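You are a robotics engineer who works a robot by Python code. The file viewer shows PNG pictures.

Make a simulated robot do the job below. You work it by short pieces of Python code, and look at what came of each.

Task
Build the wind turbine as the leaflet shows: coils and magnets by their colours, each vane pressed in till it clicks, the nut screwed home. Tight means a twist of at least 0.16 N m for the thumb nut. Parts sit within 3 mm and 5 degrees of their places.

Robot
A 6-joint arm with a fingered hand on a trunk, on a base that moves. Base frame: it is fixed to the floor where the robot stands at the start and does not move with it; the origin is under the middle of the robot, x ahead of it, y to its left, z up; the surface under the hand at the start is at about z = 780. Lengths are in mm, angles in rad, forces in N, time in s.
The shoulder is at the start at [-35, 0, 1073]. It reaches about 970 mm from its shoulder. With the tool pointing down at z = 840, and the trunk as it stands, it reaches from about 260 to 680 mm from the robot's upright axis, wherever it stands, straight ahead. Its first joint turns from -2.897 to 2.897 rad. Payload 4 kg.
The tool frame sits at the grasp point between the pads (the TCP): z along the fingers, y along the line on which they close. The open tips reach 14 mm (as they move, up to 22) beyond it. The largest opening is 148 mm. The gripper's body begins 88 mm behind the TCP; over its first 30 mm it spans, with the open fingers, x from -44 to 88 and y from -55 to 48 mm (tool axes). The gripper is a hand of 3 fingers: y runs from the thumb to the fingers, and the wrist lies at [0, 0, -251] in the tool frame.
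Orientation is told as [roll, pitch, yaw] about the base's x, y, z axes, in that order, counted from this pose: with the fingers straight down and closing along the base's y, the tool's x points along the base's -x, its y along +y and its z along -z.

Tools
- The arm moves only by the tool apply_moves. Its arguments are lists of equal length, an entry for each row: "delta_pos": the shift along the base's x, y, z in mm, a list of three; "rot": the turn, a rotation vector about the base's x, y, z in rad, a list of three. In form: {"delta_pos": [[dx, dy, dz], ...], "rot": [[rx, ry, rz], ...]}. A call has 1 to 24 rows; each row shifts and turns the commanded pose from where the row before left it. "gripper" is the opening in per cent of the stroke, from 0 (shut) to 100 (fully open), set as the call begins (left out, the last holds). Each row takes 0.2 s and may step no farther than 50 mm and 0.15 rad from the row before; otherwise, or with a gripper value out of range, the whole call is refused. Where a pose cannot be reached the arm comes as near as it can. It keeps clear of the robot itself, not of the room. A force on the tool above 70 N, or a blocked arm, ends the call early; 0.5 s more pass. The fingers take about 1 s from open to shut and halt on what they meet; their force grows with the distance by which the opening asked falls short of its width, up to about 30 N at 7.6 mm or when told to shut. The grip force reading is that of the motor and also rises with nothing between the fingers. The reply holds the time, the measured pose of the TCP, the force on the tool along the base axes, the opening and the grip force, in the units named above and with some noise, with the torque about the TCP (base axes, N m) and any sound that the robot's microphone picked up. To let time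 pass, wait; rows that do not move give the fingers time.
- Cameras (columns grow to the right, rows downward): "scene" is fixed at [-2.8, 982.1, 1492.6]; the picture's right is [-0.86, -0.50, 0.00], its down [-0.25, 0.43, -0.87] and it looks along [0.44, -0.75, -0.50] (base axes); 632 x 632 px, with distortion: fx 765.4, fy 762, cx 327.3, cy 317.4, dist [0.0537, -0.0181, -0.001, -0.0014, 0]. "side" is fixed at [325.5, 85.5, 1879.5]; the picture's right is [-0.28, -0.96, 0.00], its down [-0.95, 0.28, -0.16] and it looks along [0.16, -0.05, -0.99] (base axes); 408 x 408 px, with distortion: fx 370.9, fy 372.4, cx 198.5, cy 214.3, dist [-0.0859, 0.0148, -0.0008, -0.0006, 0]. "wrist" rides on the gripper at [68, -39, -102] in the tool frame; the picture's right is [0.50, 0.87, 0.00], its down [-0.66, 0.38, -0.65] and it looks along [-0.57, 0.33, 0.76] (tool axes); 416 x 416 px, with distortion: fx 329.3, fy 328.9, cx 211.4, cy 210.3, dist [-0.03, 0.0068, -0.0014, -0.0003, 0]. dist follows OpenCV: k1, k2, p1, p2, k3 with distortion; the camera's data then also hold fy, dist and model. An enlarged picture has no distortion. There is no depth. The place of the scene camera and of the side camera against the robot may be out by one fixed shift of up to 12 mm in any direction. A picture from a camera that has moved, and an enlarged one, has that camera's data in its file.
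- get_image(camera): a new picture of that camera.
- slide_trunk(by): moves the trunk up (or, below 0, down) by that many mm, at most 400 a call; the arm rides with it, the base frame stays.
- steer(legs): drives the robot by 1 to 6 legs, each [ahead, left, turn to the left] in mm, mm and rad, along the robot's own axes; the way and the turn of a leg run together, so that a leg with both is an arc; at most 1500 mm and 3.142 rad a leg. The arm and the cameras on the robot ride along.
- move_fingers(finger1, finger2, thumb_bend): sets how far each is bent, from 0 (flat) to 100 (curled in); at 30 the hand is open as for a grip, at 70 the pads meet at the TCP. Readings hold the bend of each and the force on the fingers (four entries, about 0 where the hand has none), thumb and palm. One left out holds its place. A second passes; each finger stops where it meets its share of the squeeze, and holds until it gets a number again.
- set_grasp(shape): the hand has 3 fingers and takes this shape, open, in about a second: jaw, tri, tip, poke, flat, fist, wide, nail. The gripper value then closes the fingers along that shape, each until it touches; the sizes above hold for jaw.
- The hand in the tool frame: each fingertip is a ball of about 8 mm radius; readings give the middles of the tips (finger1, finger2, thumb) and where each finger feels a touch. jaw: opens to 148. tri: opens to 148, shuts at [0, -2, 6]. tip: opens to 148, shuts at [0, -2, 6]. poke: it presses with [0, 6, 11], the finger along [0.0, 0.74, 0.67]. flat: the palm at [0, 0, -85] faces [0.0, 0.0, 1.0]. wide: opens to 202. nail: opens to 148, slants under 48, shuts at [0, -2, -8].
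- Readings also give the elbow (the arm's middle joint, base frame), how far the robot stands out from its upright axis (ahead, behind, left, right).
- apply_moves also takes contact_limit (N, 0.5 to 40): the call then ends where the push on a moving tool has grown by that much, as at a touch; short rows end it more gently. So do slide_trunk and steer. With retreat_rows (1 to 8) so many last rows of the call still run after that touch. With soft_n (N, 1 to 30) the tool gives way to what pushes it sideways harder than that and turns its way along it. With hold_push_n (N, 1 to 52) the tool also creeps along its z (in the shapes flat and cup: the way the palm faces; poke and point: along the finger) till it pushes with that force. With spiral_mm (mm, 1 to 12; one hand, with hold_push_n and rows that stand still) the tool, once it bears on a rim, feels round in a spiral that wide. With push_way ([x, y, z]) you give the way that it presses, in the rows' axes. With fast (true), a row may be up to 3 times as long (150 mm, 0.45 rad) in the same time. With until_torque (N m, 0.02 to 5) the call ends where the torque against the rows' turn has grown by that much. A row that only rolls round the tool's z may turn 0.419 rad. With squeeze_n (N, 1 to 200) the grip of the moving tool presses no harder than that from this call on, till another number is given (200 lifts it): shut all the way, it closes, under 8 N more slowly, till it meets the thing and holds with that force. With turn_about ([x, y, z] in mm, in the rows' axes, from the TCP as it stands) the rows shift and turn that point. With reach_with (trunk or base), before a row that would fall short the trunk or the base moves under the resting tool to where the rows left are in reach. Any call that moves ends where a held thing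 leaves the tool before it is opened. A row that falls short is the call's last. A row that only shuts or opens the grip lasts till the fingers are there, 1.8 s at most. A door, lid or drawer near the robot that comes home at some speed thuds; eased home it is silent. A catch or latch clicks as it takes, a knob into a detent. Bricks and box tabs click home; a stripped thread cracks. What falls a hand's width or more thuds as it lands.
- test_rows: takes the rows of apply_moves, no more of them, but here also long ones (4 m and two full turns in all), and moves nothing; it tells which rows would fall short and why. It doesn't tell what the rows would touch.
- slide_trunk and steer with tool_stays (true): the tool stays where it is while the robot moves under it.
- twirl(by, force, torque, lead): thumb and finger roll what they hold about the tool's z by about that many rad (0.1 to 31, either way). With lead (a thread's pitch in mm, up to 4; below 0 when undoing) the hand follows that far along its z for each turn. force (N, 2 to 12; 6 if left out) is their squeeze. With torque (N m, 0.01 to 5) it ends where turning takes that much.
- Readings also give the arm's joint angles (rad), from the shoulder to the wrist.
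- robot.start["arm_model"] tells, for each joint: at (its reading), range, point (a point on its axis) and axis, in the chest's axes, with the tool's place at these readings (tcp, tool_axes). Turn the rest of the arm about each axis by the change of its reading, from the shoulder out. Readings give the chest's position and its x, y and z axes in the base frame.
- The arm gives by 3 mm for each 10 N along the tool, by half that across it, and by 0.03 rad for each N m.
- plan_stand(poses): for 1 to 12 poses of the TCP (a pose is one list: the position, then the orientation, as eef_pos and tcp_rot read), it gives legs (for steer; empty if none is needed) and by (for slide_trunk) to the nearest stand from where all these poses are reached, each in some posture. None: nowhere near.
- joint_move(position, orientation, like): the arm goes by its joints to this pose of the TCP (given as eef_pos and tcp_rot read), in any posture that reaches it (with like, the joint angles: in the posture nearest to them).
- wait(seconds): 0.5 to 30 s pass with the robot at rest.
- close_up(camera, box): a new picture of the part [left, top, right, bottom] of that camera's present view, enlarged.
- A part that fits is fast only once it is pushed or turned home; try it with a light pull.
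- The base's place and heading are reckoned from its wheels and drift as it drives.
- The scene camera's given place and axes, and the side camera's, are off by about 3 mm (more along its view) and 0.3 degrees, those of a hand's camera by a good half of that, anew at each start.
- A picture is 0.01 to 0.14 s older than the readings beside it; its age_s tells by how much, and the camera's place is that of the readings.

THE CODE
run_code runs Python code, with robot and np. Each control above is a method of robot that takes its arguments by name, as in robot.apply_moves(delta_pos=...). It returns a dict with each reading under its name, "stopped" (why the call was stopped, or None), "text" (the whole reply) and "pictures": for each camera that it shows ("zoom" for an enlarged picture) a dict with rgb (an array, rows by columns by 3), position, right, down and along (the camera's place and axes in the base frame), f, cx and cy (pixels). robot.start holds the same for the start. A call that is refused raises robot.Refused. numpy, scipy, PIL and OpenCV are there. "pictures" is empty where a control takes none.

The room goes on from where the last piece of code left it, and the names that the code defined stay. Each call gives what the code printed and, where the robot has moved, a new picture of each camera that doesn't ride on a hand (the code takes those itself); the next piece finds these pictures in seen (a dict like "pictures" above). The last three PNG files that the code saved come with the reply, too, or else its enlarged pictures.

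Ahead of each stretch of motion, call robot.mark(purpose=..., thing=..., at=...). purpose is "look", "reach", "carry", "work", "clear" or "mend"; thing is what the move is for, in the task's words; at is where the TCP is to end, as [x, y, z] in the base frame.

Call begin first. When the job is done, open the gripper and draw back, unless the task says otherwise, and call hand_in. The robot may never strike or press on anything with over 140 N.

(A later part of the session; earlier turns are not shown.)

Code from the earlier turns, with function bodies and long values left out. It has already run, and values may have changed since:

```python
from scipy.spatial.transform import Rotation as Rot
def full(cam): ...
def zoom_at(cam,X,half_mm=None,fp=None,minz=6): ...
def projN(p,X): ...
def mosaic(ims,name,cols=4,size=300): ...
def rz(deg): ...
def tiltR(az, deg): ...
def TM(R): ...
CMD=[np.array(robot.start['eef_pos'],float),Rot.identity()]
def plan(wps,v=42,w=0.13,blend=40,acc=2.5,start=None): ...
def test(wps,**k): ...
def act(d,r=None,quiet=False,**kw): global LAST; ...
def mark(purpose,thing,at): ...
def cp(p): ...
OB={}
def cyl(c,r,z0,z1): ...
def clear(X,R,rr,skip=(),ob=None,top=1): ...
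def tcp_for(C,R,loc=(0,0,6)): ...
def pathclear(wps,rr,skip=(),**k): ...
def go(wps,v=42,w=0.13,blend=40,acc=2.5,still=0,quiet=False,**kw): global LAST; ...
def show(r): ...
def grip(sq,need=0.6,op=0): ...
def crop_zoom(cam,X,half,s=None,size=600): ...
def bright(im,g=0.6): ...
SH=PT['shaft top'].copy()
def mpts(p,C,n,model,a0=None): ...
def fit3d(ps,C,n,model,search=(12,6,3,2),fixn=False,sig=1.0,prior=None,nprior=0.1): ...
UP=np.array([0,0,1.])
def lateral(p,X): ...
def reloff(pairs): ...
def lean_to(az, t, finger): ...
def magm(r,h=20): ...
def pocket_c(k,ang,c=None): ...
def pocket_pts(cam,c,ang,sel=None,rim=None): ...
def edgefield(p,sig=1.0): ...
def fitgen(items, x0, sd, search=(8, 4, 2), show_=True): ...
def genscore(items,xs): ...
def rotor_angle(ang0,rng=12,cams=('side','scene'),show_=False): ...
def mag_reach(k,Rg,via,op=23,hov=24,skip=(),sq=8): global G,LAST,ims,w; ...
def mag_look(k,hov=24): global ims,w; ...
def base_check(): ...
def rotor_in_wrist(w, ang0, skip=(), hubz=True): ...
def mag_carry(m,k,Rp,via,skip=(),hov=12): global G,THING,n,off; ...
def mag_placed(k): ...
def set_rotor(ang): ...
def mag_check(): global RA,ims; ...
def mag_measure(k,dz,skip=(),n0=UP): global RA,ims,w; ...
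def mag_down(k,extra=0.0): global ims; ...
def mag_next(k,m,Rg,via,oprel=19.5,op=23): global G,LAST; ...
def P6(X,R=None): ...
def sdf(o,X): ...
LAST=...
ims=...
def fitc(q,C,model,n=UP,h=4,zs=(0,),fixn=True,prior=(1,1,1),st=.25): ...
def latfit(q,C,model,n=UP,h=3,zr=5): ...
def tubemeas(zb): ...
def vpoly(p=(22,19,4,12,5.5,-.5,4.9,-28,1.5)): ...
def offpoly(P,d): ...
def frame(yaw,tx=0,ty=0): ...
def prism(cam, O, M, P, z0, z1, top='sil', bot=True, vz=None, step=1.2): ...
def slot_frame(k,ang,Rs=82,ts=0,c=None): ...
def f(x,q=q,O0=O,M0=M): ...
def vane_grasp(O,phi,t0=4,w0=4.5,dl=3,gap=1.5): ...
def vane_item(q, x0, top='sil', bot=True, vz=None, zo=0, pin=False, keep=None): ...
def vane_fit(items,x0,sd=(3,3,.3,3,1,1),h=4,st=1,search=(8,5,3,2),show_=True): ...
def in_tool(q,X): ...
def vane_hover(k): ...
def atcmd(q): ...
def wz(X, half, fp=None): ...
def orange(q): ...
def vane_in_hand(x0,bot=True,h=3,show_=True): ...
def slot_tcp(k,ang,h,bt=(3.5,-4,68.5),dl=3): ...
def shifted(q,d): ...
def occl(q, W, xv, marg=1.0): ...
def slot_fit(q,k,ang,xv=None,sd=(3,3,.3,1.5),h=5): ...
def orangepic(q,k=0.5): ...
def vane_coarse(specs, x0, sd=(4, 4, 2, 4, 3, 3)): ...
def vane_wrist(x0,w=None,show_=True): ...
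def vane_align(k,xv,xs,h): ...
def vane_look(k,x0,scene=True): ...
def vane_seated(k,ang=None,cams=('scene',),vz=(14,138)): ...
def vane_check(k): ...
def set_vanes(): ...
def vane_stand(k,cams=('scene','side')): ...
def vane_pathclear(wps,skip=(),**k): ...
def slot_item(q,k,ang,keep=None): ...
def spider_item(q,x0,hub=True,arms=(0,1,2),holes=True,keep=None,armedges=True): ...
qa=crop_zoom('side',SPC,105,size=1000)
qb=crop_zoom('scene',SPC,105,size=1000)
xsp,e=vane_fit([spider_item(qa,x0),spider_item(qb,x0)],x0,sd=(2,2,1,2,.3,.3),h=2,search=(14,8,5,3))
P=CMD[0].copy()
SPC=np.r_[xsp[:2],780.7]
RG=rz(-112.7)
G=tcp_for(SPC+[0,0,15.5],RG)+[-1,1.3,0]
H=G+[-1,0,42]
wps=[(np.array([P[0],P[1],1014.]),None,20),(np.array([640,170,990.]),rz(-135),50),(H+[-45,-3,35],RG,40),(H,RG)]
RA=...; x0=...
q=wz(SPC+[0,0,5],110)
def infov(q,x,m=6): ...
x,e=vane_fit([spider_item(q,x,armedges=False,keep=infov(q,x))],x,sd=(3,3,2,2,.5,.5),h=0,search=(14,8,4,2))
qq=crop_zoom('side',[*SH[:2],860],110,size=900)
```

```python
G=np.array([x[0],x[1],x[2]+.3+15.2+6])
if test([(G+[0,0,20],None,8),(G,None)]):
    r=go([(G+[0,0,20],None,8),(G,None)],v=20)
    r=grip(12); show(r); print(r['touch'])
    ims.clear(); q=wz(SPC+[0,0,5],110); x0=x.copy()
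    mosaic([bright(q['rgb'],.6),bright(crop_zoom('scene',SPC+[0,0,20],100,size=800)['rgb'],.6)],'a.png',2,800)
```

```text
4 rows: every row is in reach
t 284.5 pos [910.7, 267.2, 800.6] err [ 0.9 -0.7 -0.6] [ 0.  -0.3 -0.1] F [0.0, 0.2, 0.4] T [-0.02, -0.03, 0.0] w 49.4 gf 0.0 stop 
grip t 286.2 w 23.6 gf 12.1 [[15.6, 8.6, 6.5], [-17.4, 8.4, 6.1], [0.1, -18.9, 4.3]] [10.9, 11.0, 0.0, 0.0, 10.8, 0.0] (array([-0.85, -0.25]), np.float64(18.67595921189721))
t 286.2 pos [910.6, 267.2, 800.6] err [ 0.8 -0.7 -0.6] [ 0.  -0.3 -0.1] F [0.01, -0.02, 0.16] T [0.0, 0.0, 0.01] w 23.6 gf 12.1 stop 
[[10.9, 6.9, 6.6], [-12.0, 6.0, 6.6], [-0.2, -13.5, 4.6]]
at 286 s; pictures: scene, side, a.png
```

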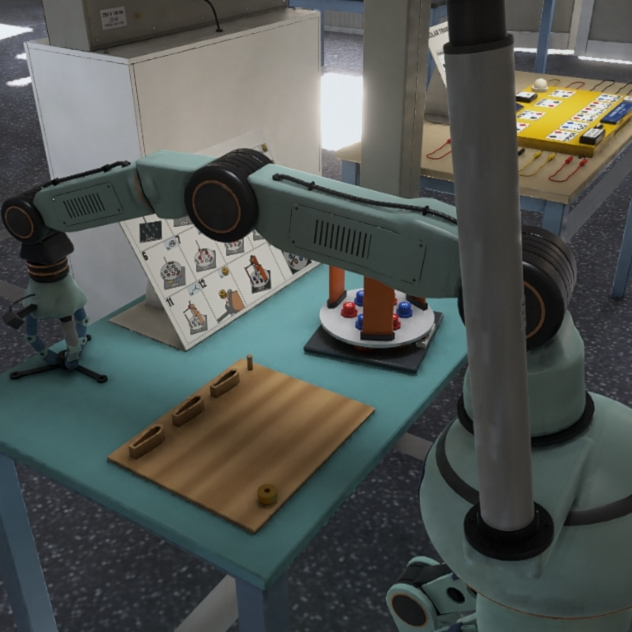

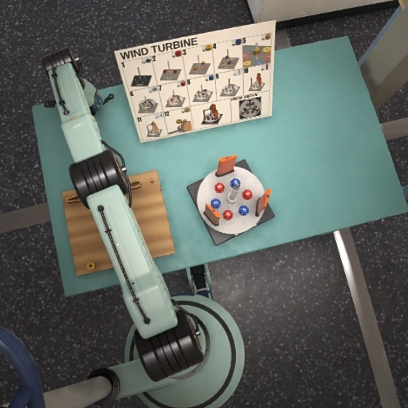

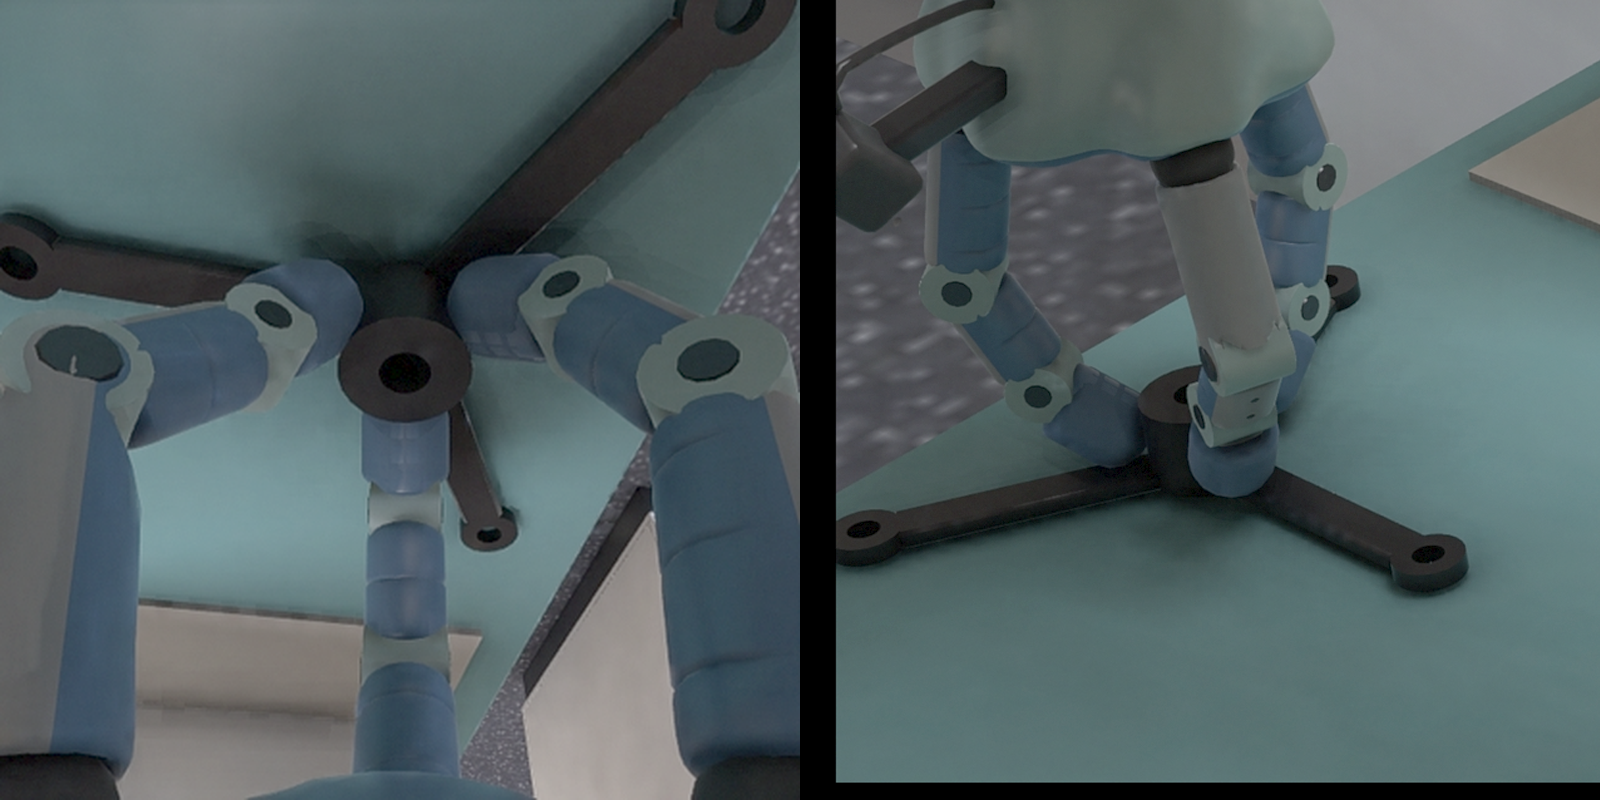

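```python
def spider_pathclear(wps,**k):
    Q,RQ=plan(wps,**k); out=[]; a=np.radians(np.arange(0,360,10)); L=np.c_[92*np.cos(a),92*np.sin(a),np.full(36,21.)]; L=np.vstack([L,L*[.5,.5,1],[[0,0,21]]])
    for i in range(1,len(Q)-1):
        for t in(0,.5,1):
            W=Q[i]+(Q[i+1]-Q[i])*t+L@TM(RQ[i]).T
            for n,o in OB.items(): out.append((round(float(sdf(o,W).min()),1),n,i))
    out.sort(); seen_=[]; [seen_.append(o) for o in out if o[1] not in [s[1] for s in seen_]]; print('spider clearance',seen_[:4])
P=CMD[0].copy(); RH=rz(-112.7-57.7+RA); H=np.array([SH[0]+.5,SH[1]+.5,1002.3+10+21.2])
wps=[(P+[-2,0,60],None,25),(np.array([720,255,980.]),rz(-125),60),(np.array([560,60,1052.]),rz(-160),50),(H+[2,6,14],RH,12),(H,RH)]
pathclear(wps,19); spider_pathclear(wps)
if test(wps+[(H-[0,0,50],None),(H-[0,0,50],rz(-160))]):
    mark('carry','spider',H-[0,0,47.5])
    r=go(wps,v=38,acc=3); print(r['fingertips'],r['finger forces'])
    q=wz(H-[0,0,20],110)
    mosaic([bright(q['rgb'],.6),bright(crop_zoom('scene',H-[0,0,30],110,size=900)['rgb'],.6)],'a.png',2,900)
```

```text
clearance (19.5, 'shaft', 'tip2', 18)
spider clearance [(9.5, 'shaft', 18), (34.8, 'leafbase', 1), (36.2, 'W2p', 18), (36.3, 'W1p', 18)]
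22 rows: every row is in reach
t 291.1 pos [511.4, -75.4, 1033.0] err [ 1.2 -1.3 -0.5] [ 0.1 -0.2  0.1] F [0.1, -0.7, -0.4] T [0.08, -0.01, 0.0] w 23.0 gf 11.8 stop 
[[15.6, 8.6, 6.5], [-17.4, 8.4, 6.1], [0.1, -18.9, 4.3]] [10.6, 10.6, 0.0, 0.0, 10.1, 0.0]
at 291 s; pictures: scene, side, a.png
```

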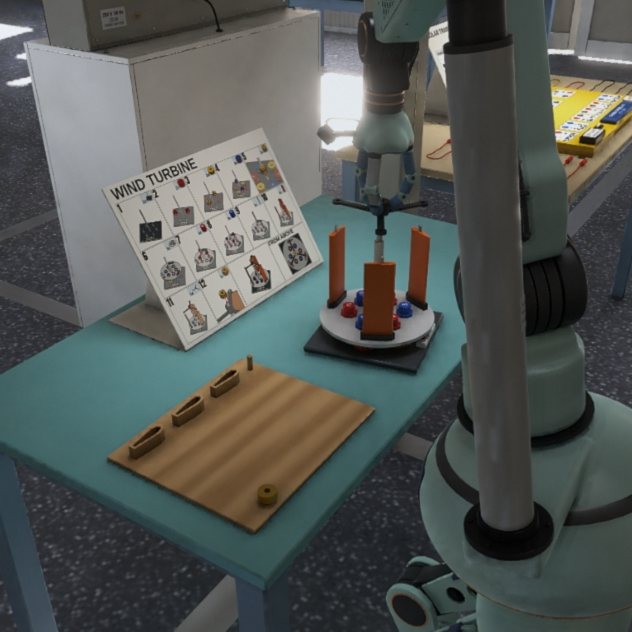

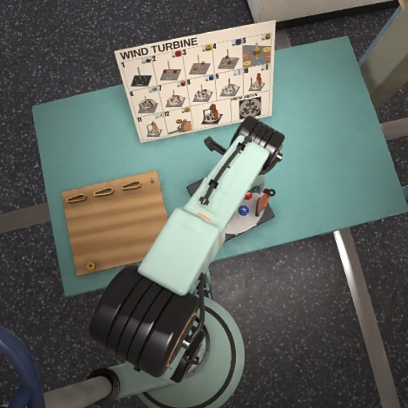

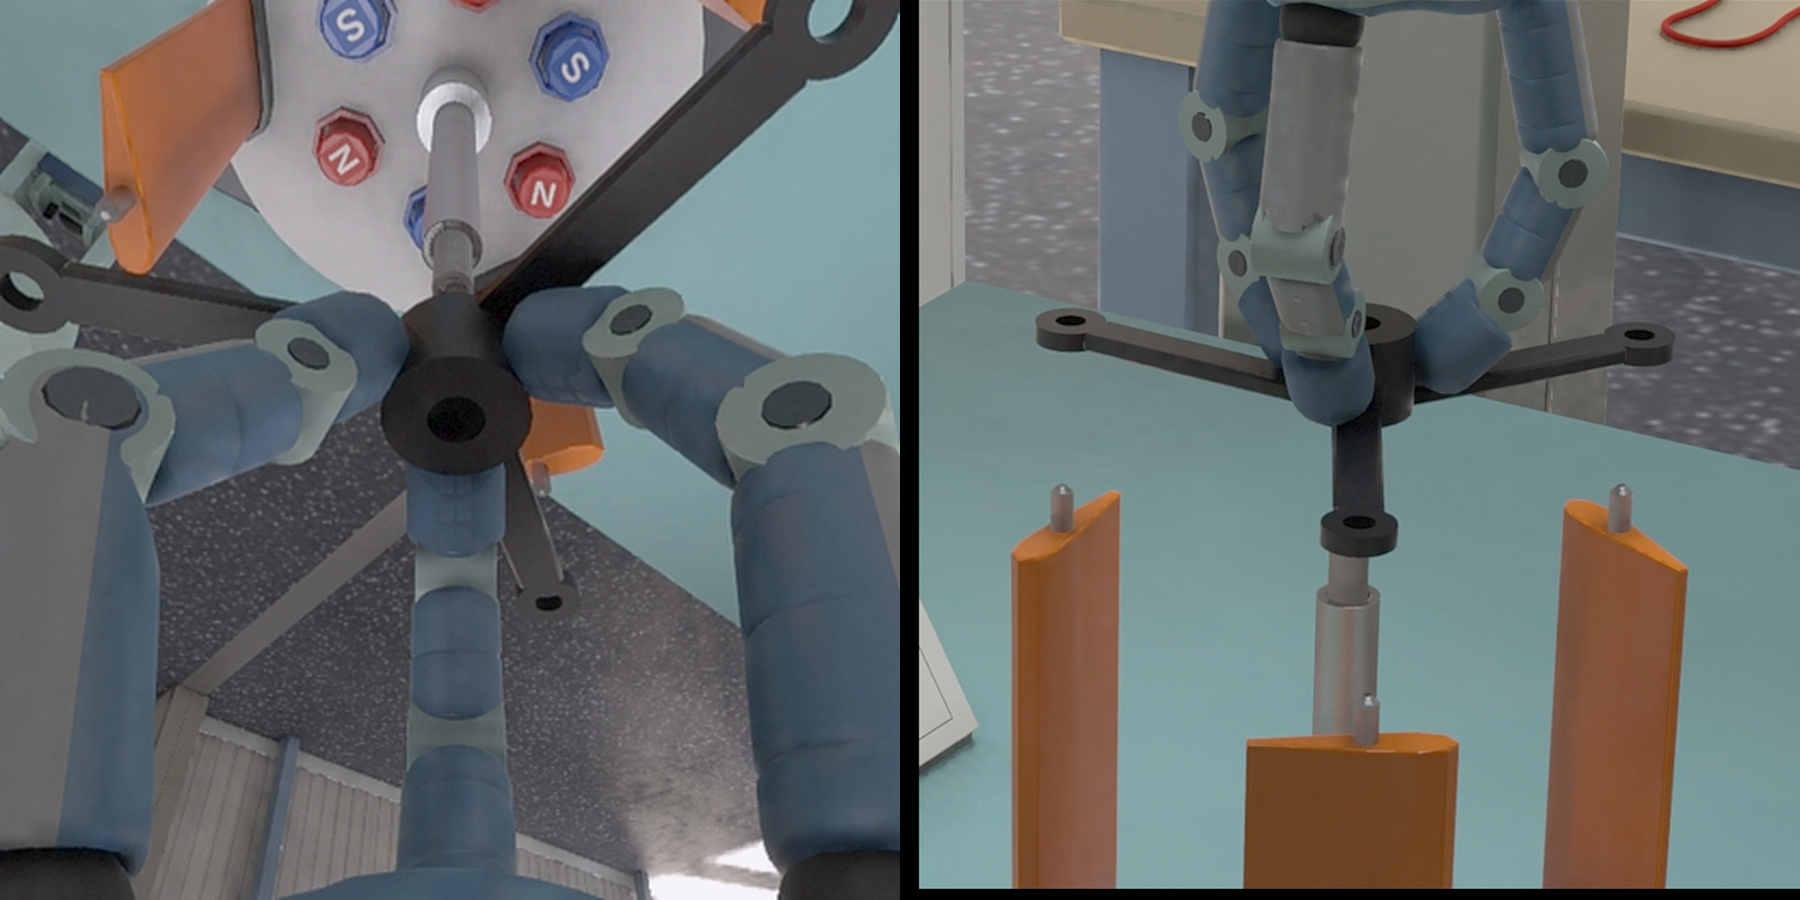

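```python
def pin_item(q,k,ang,prm):
    O,M=slot_frame(k,ang); C=O+[0,0,140]; X,T=mpts(q,C,UP,[('s',1,8.5,2.95),(0,3,[(-60,60)])]); X=X-np.r_[SH[:2],0]
    def f(x):
        Rz=Rot.from_euler('z',x[3],degrees=True).as_matrix(); return X@Rz.T+np.r_[SH[:2],0]+x[:3],T@Rz.T
    return (q,f)
def shaft_item(q,model):
    X,T=mpts(q,SH,UP,model); return (q,lambda x:(X+x[:3],T))
def ring_c(x,k,z=2.5):
    b=k*2*np.pi/3; return x[:3]+frame(*x[3:6])@[82*np.cos(b),82*np.sin(b),z]
def spider_look(x0,shm_w,shm_s,pins_s=(0,1,2)):
    ims.clear(); w=full('wrist'); x=np.array(x0,float)
    for it in range(2):
        if it==0: qh=wz(x[:3]+[0,0,8],26,w); qr=[wz(ring_c(x,k),16,w) for k in range(3)]
        its=[spider_item(qh,x,arms=(),keep=lambda X:(X[:,2]>21)|((X[:,2]<1)&(np.abs(np.degrees(np.arctan2(X[:,1],X[:,0]))-45)<22)))]+[spider_item(qr[k],x,hub=False,arms=(k,),armedges=False,keep=infov(qr[k],x,10)) for k in range(3)]
        if it==0:
            xs=[x+[a,b,0,0,0,0] for a in np.arange(-3,3.1,.75) for b in np.arange(-3,3.1,.75)]; x=xs[genscore(its[:1],xs).argmax()]
            xs=[x+[0,0,0,c,a,b] for a in np.arange(-3,3.1,1) for b in np.arange(-3,3.1,1) for c in np.arange(-2,2.1,1)]; x=xs[genscore(its,xs).argmax()]
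        x,e=fitgen(its,x,np.array([2,2,2,2,2,2.]),search=(8,5,3) if it==0 else (4,2),show_=it==1)
    print('wrist spider',x,e,'in tool',TM(CMD[1]).T@(x[:3]-CMD[0]))
    qs=wz(SH-[0,0,40],30,w); it=[shaft_item(qs,shm_w)]
    xs=[np.array([a,b,0,0]) for a in np.arange(-4,4.1,.4) for b in np.arange(-4,4.1,.4)]; t=xs[genscore(it,xs).argmax()]
    t,e=fitgen(it,t,np.array([2,2,.2,1]),search=(5,3,2)); print('wrist shaft',t,e,'spider-shaft',x[:3]-SH-t[:3])
    # scene
    fp=full('scene'); qr=[cp(zoom_at('scene',ring_c(x,k),fp=fp)) for k in range(3)]; y=x.copy(); y[:3]-=t[:3]
    its=[spider_item(qr[k],y,hub=False,arms=(k,),armedges=False) for k in range(3)]
    xs=[y+[a,a*.49,c,0,0,0] for a in np.arange(-2,2.1,.4) for c in np.arange(-2,2.1,.4)]; y=xs[genscore(its,xs).argmax()]
    y,e=fitgen(its,y,np.array([.4,.4,2,1,1,1.]),search=(8,5,3,2)); print('scene spider',y,e)
    qp=[cp(zoom_at('scene',slot_frame(k,RA)[0]+[0,0,145],fp=fp)) for k in range(3)]; qq=cp(zoom_at('scene',SH-[0,0,35],fp=fp))
    u,e=fitgen([pin_item(qp[k],k,RA,0) for k in pins_s],[0,0,.5,0],np.array([.3,.3,1,1]),search=(8,5,3,2)); print('scene pins',u,e)
    s,e=fitgen([shaft_item(qq,shm_s)],[0,0,0,0],np.array([.3,.3,.1,1]),search=(8,5,3,2)); print('scene shaft',s,e)
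    off=reloff([(qq,y[:3],SH+s[:3]),(qs,x[:3],SH+t[:3])]); print('offset',off,'scene lat',(y[:3]-SH-s[:3])[:2]@lateral(qq,SH),'yaw scene',y[3]-RA-u[3])
    mosaic(ims,'a.png',4,400); return x,y,t,u,off
x,y,t,u,off=spider_look(np.r_[SH[:2]+[1,1],1012,RA,0,0],[('s',-19,-34,4.95),(-16,4.95,[(-60,60)]),(-37.7,7.95,[(-100,100)]),('s',-42,-100,7.95)],[('s',-28,-35,4.95)])
```

```text
wrist spider [ 510.87  -72.93 1014.2    -2.56   -0.23   -0.53] (np.float64(0.06), 139) in tool [ 0.88 -1.04 19.3 ]
wrist shaft [ 0.58  2.19 -0.09  0.  ] (np.float64(0.058), 85) spider-shaft [ 0.61 -0.52 11.99]
scene spider [ 509.9   -75.73 1013.87   -2.75   -0.23   -0.67] (np.float64(0.077), 92)
scene pins [-0.17 -0.05 -0.01 -0.11] (np.float64(0.069), 123)
scene shaft [ 0.03 -0.01 -0.    0.  ] (np.float64(0.059), 16)
offset [ 0.1  -0.93] scene lat -0.3156820616657834 yaw scene -2.455704372956893
at 291 s; pictures: a.png
```

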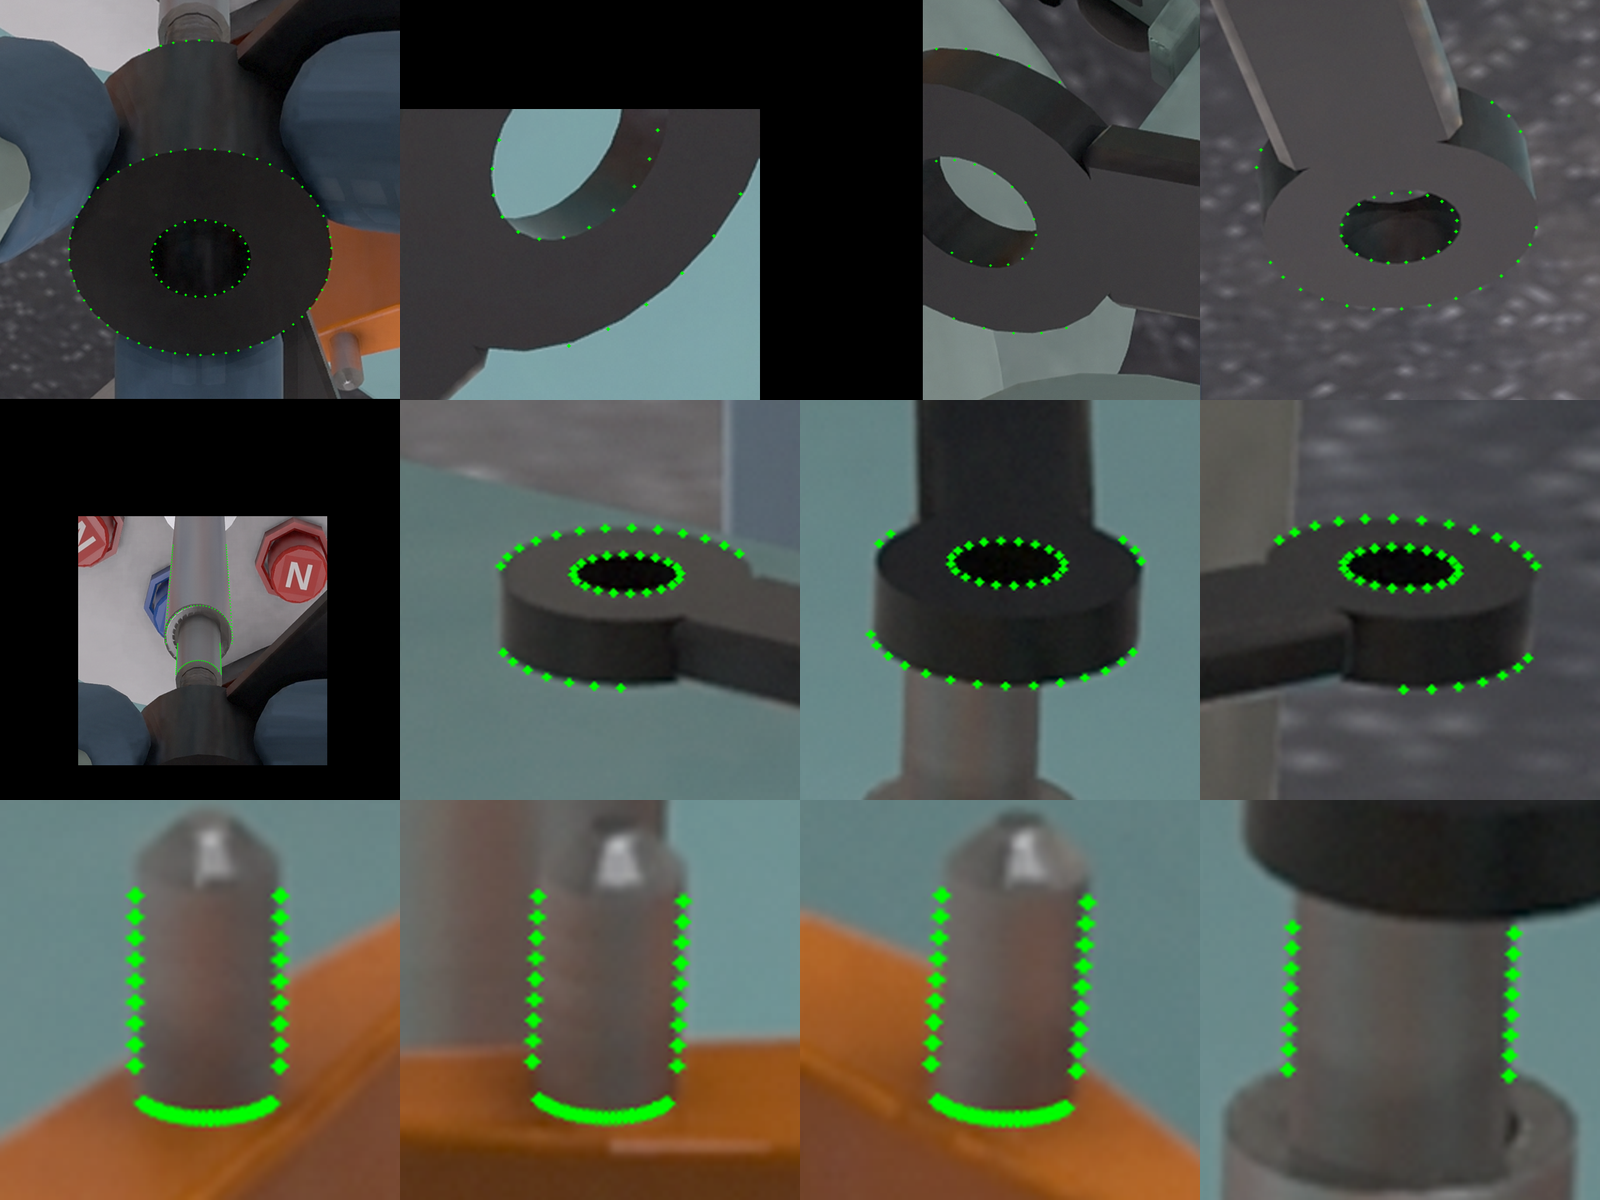

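```python
def spider_align(x,yawerr,off,z):
    D=frame(x[3]-yawerr)@frame(*x[3:6]).T; Ot=np.r_[x[:2]-off,z]
    return Ot+D@(CMD[0]-x[:3]),Rot.from_matrix(D)*CMD[1]
xx=x.copy(); xx[2]=1014
Pn,Rn=spider_align(xx,-2.45,np.array([.2,-.8]),1006.5); print(Pn)
r=go([(Pn,Rn,1),(Pn-[0,0,26.5],None)],v=4.5,w=.03,acc=1,contact_limit=3.5); print(r['fingertips'],r['finger forces'],'bottom at',1006.5+CMD[0][2]-Pn[2])
q=wz(CMD[0]-[0,0,20],110)
mosaic([bright(q['rgb'],.6),bright(crop_zoom('scene',CMD[0]-[0,0,30],110,size=900)['rgb'],.6)],'a.png',2,900)
```

```text
[ 510.1   -73.14 1026.01]
t 293.4 pos [509.8, -75.1, 998.3] err [-0.3 -2.  -1.2] [0.2 0.1 0.2] F [0.2, 0.6, 0.3] T [0.0, 0.01, 0.03] w 23.1 gf 12.2 stop 
[[17.1, 9.3, 5.4], [-17.4, 8.4, 6.1], [0.1, -18.9, 4.3]] [10.7, 11.5, 0.1, 0.1, 10.4, 0.1] bottom at 980.0
at 293 s; pictures: scene, side, a.png
```

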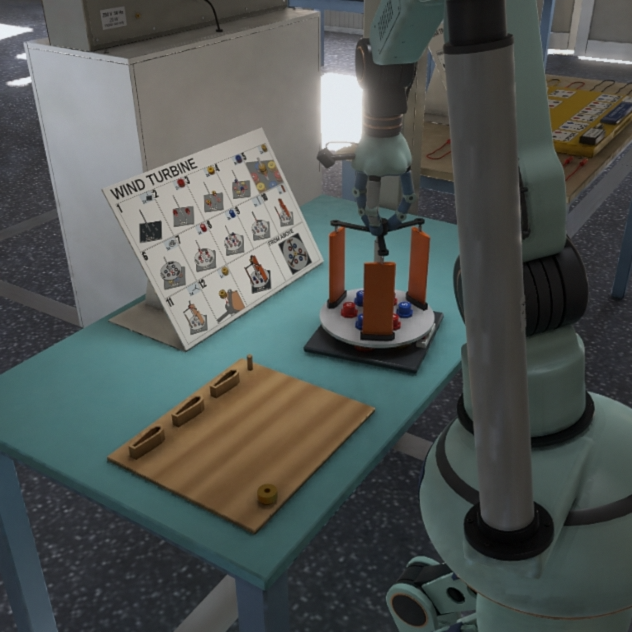

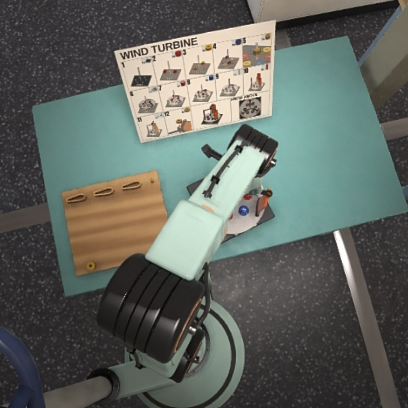

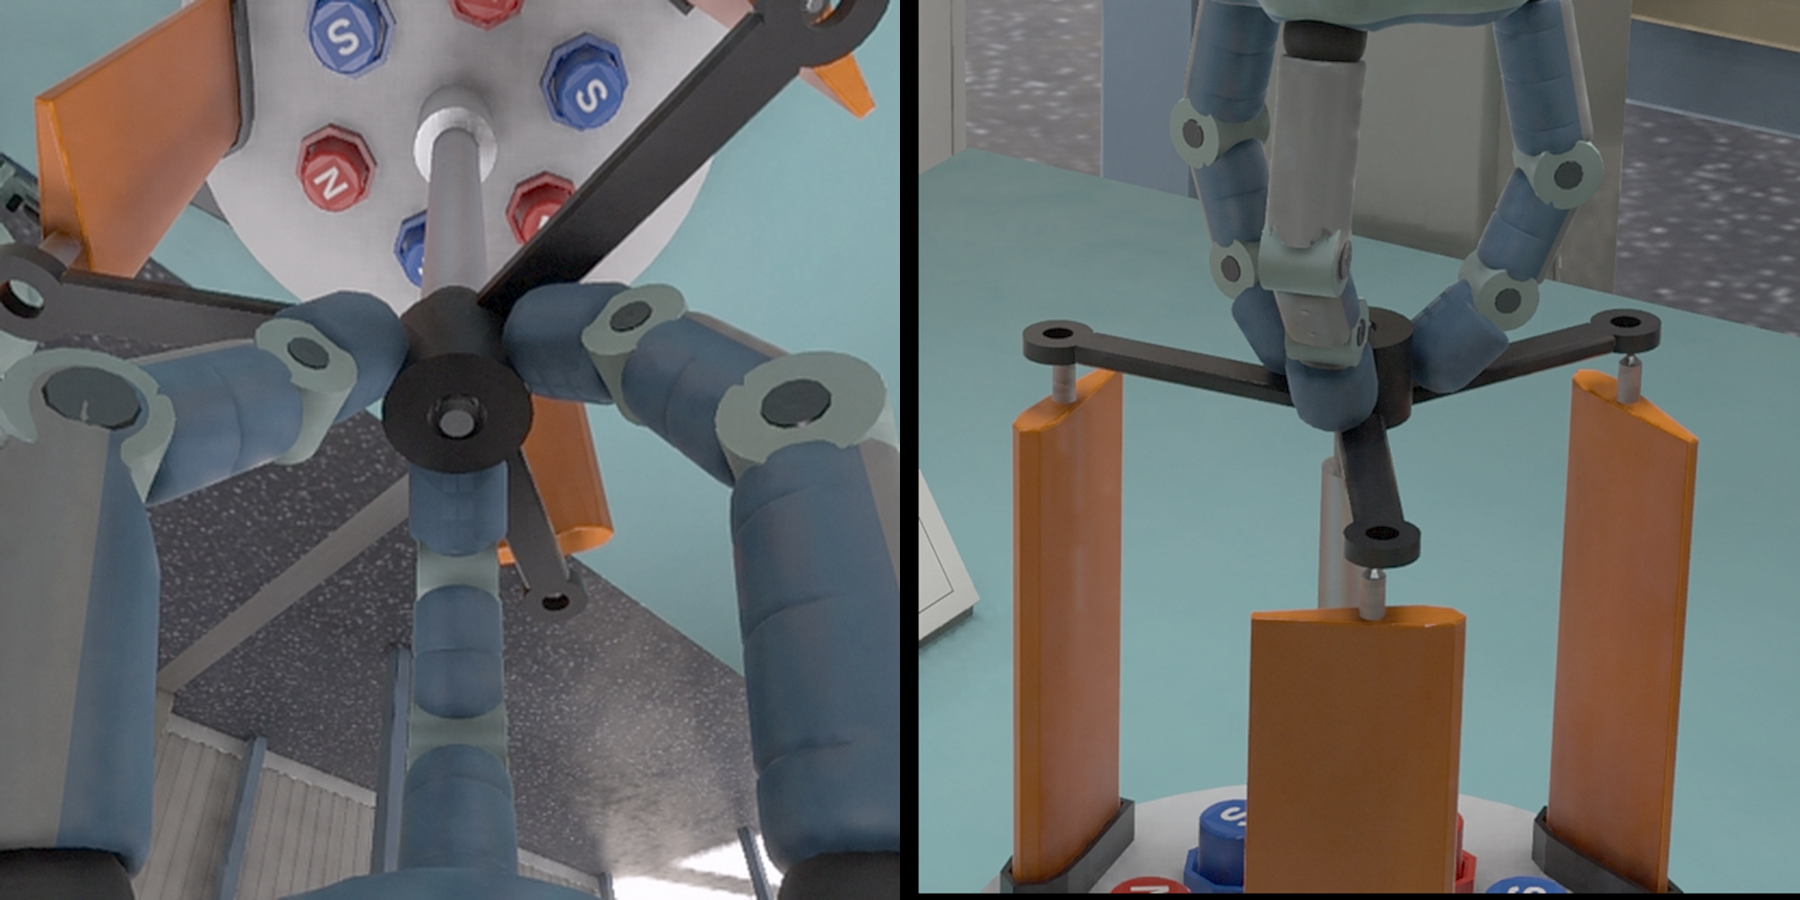

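```python
def spider_scene(y0):
    ims.clear(); fp=full('scene'); y=np.array(y0,float); qr=[cp(zoom_at('scene',ring_c(y,k)-[0,0,6],fp=fp)) for k in range(3)]
    its=[spider_item(qr[k],y,hub=False,arms=(k,),armedges=False) for k in range(3)]
    xs=[y+[0,0,c,a,b,d] for a in np.arange(-2,2.1,.5) for c in np.arange(-2,2.1,.5) for b in(-1.2,0,1.2) for d in(-1.2,0,1.2)]; y=xs[genscore(its,xs).argmax()]; y[:2]=SH[:2]
    y,e=fitgen(its,y,np.array([.15,.15,2,1,1,1.]),search=(8,5,3,2)); print('scene spider',y,e); return y,qr
y,qr=spider_scene(np.r_[SH[:2],980,RA+1,0,0])
u,e=fitgen([pin_item(qr[k],k,RA,0) for k in range(3)],[0,0,0,0],np.array([.3,.3,1,1]),search=(8,5,3,2)); print('scene pins',u,e,'yaw err',y[3]-RA-u[3])
mosaic(ims,'a.png',3,400)
```

```text
scene spider [509.89 -74.56 979.19   1.2    0.86  -0.2 ] (np.float64(0.07), 96)
scene pins [-0.2   0.04 -0.08 -0.13] (np.float64(0.063), 123) yaw err 1.511727251921712
at 293 s; pictures: a.png
```

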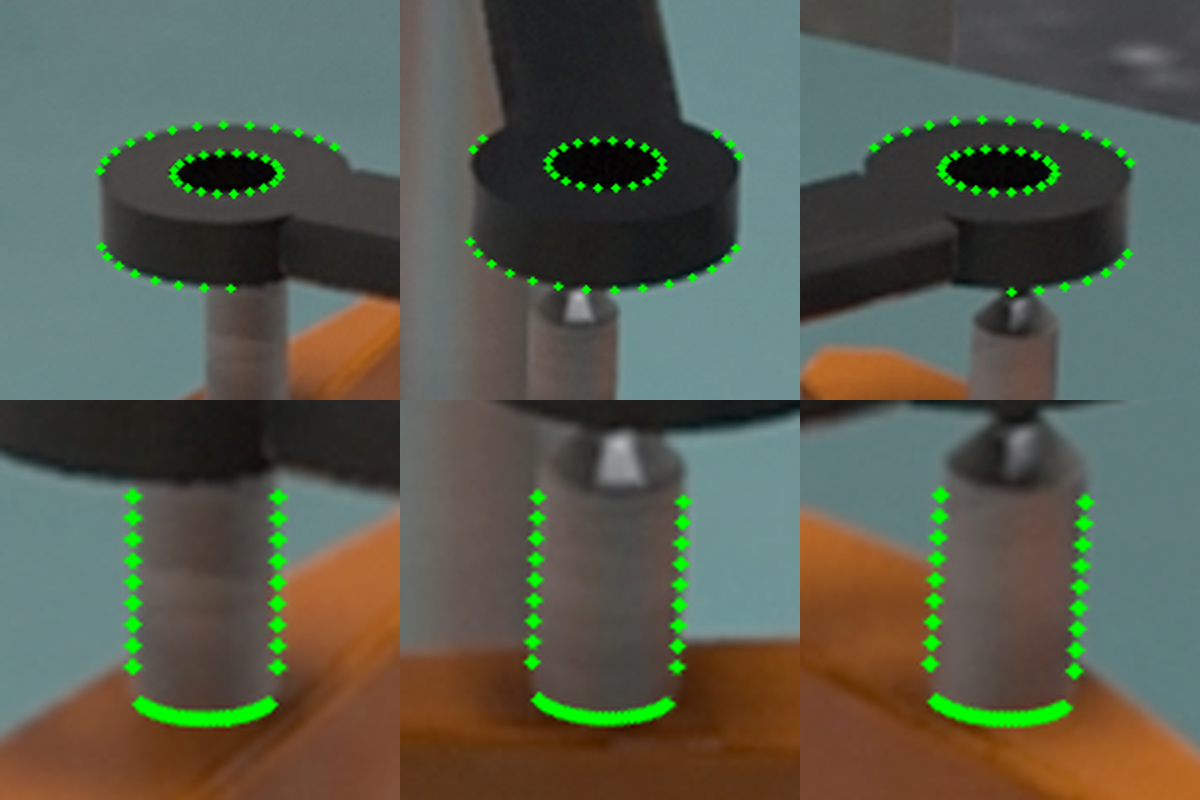

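```python
xx=np.r_[CMD[0]+TM(CMD[1])@[.88,-1.04,19.3],y[3],.5,-.1]; zc=xx[2]
Pn,Rn=spider_align(xx,1.5,np.zeros(2),zc-1.0); print(Pn-CMD[0])
r=go([(Pn,Rn,.3),(Pn-[0,0,16],None)],v=3,w=.02,acc=1,contact_limit=4); print(r['fingertips'],r['finger forces'],'bottom at',978.2+CMD[0][2]-Pn[2],r.get('heard'))
y,qr=spider_scene(np.r_[SH[:2],978.2+max(-13.6,CMD[0][2]-Pn[2]),RA,0,0])
q=wz(CMD[0]-[0,0,20],110)
mosaic([bright(q['rgb'],.6),bright(crop_zoom('scene',CMD[0]-[0,0,30],110,size=900)['rgb'],.6)],'a.png',2,900); mosaic(ims,'b.png',3,400)
```

```text
[-0.19  0.05 -1.  ]
t 295.6 pos [511.4, -74.5, 985.8] err [ 1.5 -1.4  0. ] [ 0.3 -0.  -0. ] F [0.5, -0.4, 0.7] T [0.03, -0.01, 0.03] w 23.1 gf 12.4 stop stopped in row 8: the force on the tool changed by as much as was aske
[[14.9, 9.3, 5.8], [-17.4, 8.4, 6.1], [0.1, -18.9, 4.3]] [11.7, 12.1, 0.1, 0.1, 10.9, 0.0] bottom at 965.4635234952747 None
scene spider [509.55 -74.69 964.66  -1.06   0.    -0.02] (np.float64(0.098), 64)
at 296 s; pictures: scene, side, a.png, b.png
```

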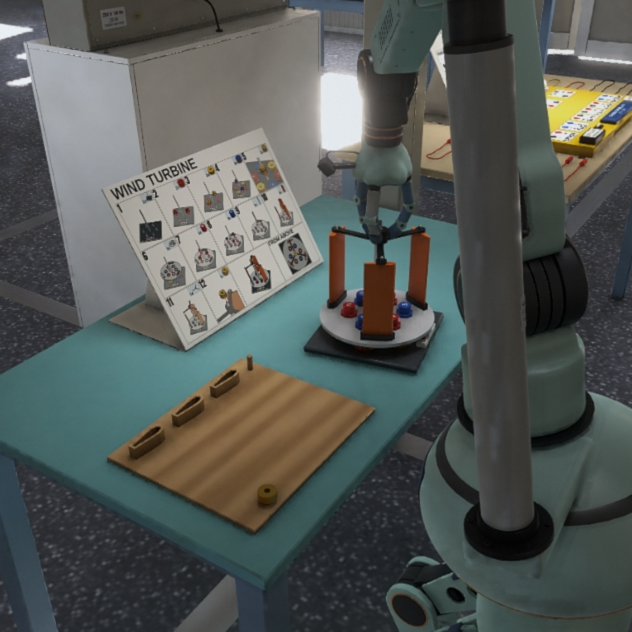

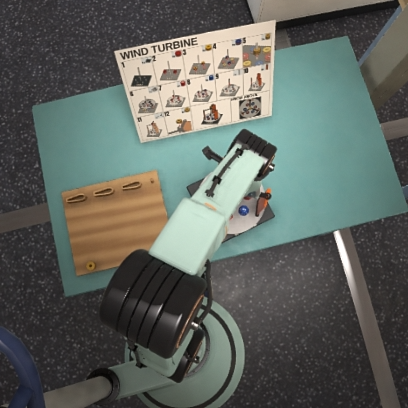

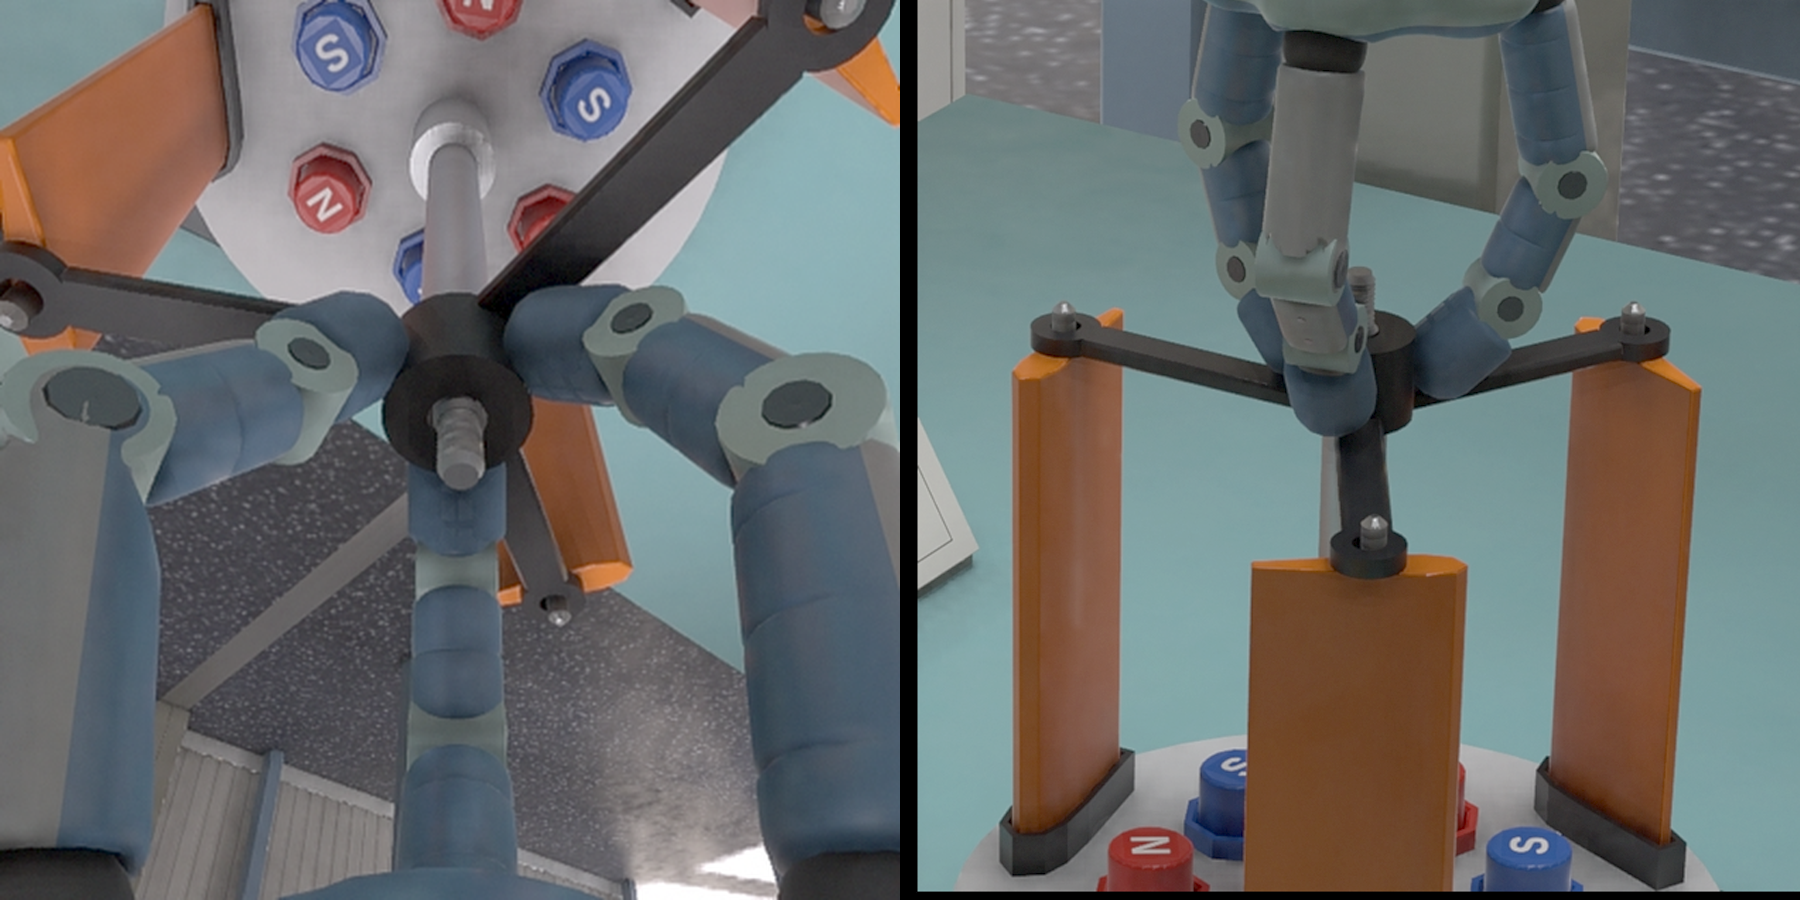

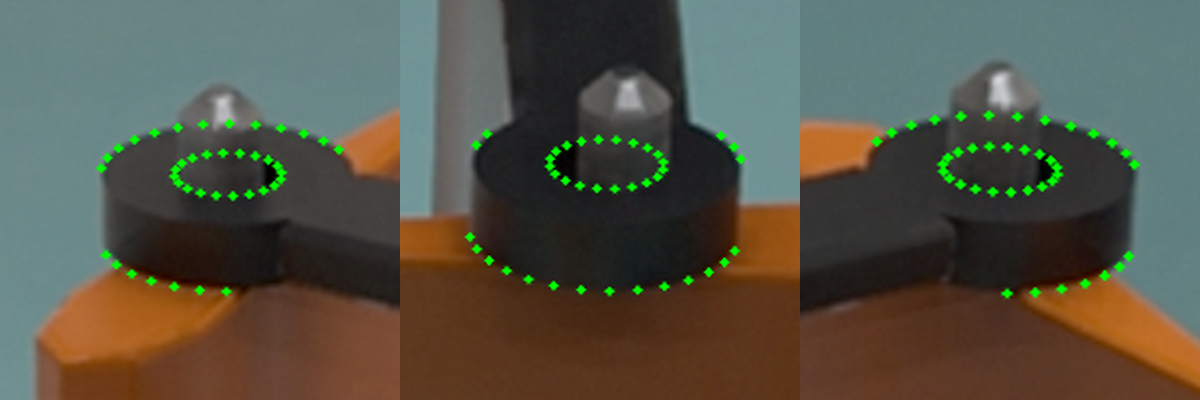

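```python
ims.clear(); NUT0=np.array([439.2,371.7,804.5])
qa=crop_zoom('scene',NUT0-[0,0,8],25,size=700); qb=crop_zoom('side',NUT0-[0,0,8],25,size=700)
NUTM=[(0,4.1),(0,12.9),('s',-2,-14,12.95),(-16,12.95,[(-60,60)])]
C,n,e=fit3d([qa,qb],NUT0,UP,NUTM,fixn=True,prior=np.array([2,2,1.])); print(C,e)
mosaic([bright(qa['rgb'],.7),bright(qb['rgb'],.7)]+ims,'a.png',2,600)
OB['sphub']=cyl(SH,14,964,987); OB['spider']=cyl(SH,91,964,970)
P=CMD[0].copy()
for psi in(-60,-20,10):
    RG=rz(psi); G=tcp_for(np.r_[C[:2],788.5+10.3],RG); H=G+[0,0,45]
    wps=[(np.array([P[0],P[1],1035.]),None,20),(np.array([520,150,1020.]),rz(-160+(psi+160)*.45),60),(H+[10,-20,50],RG,40),(H,RG)]
    test(wps+[(G,None)]); pathclear(wps,30,skip=('sphub','spider'))
```

```text
[439.17 371.78 804.5 ] 0.06643780673017402
21 rows: every row is in reach
clearance (15.5, 'shaft', 'tip2', 1)
27 rows: every row is in reach
clearance (15.5, 'shaft', 'tip2', 1)
31 rows: every row is in reach
clearance (15.5, 'shaft', 'tip2', 1)
at 296 s; pictures: scene, side, a.png
```

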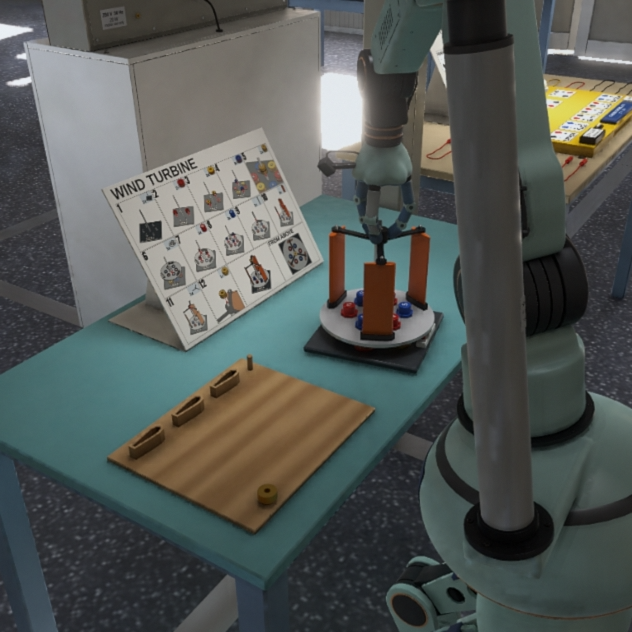

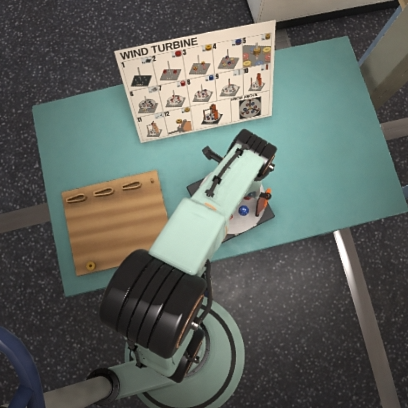

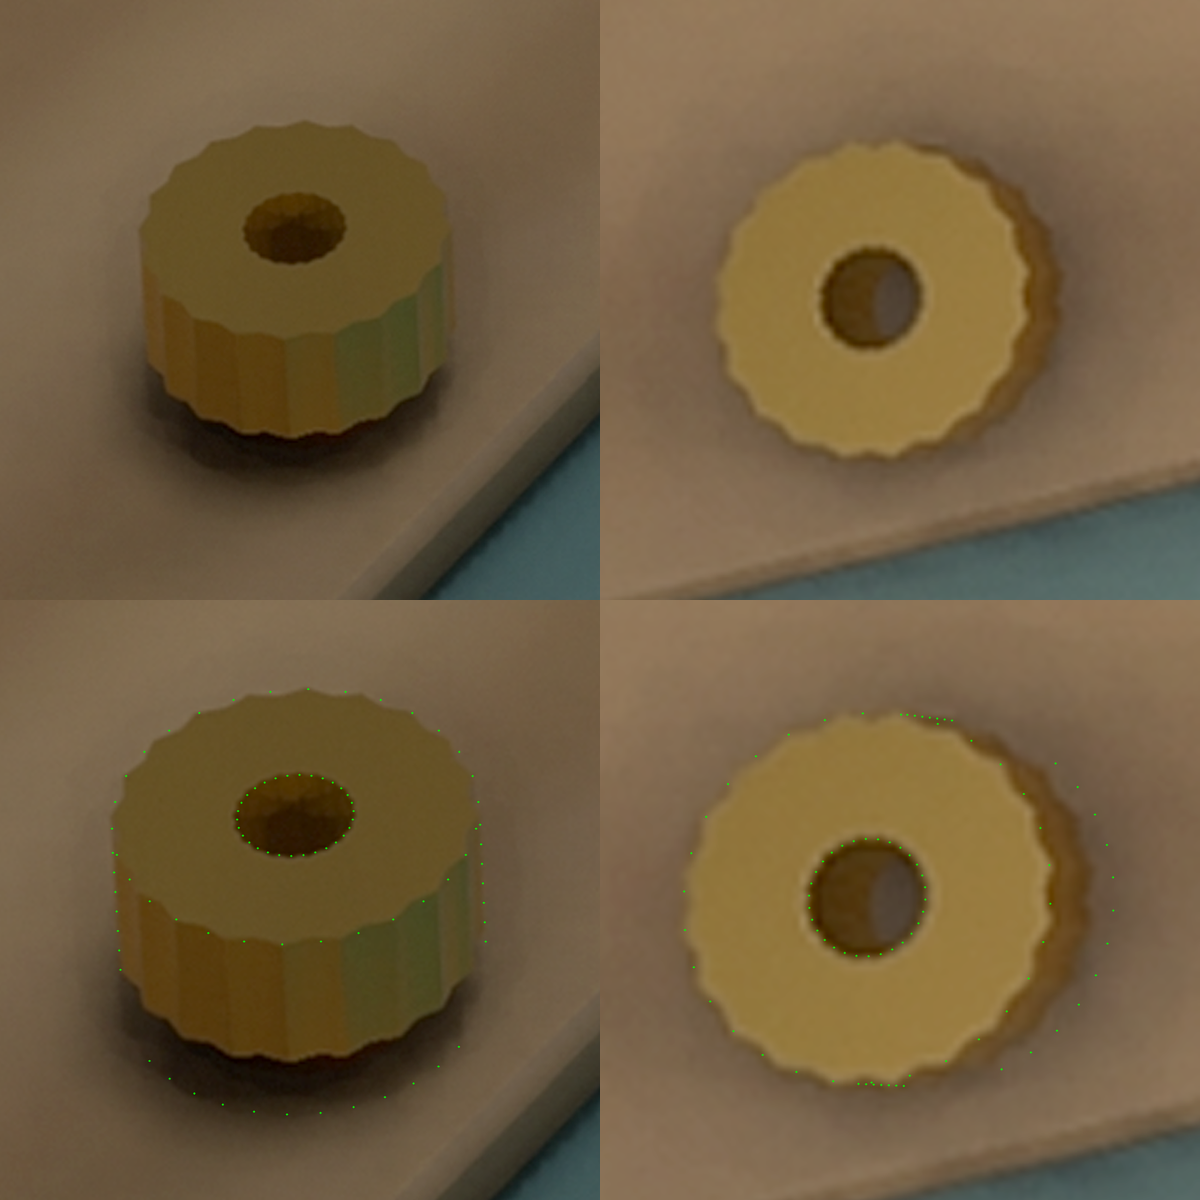

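```python
mark('work','spider',CMD[0])
r=go([(CMD[0],rz(11)*CMD[1])],w=.06,acc=1,until_torque=.15)
y,qr=spider_scene(np.r_[SH[:2],964.6,9.8,0,0])
RA=rotor_angle(9.3,cams=('scene',)); set_rotor(RA); set_vanes()
for k in range(3): OB[f'W{k}r']=cyl(slot_frame(k,RA)[0],9,964,970)
print([clear(CMD[0],CMD[1],rr) for rr in(25,40,60,82)])
```

```text
t 297.0 pos [511.6, -74.5, 985.9] err [ 1.7 -1.4  0.1] [0.3 0.1 0. ] F [-0.3, -0.2, 0.5] T [0.01, -0.02, -0.05] w 23.3 gf 12.0 stop 
scene spider [509.45 -74.74 964.72   6.47  -0.22  -0.1 ] (np.float64(0.09), 55)
rotor angle [5.86] (np.float64(0.142), 116)
[(1.0, 'spider', 'tip3'), (0.8, 'spider', 'tip3'), (0.6, 'spider', 'tip3'), (0.3, 'spider', 'tip3')]
at 297 s; pictures: scene, side, 1379_zoom.png, 1380_zoom.png, 1382_zoom.png
```

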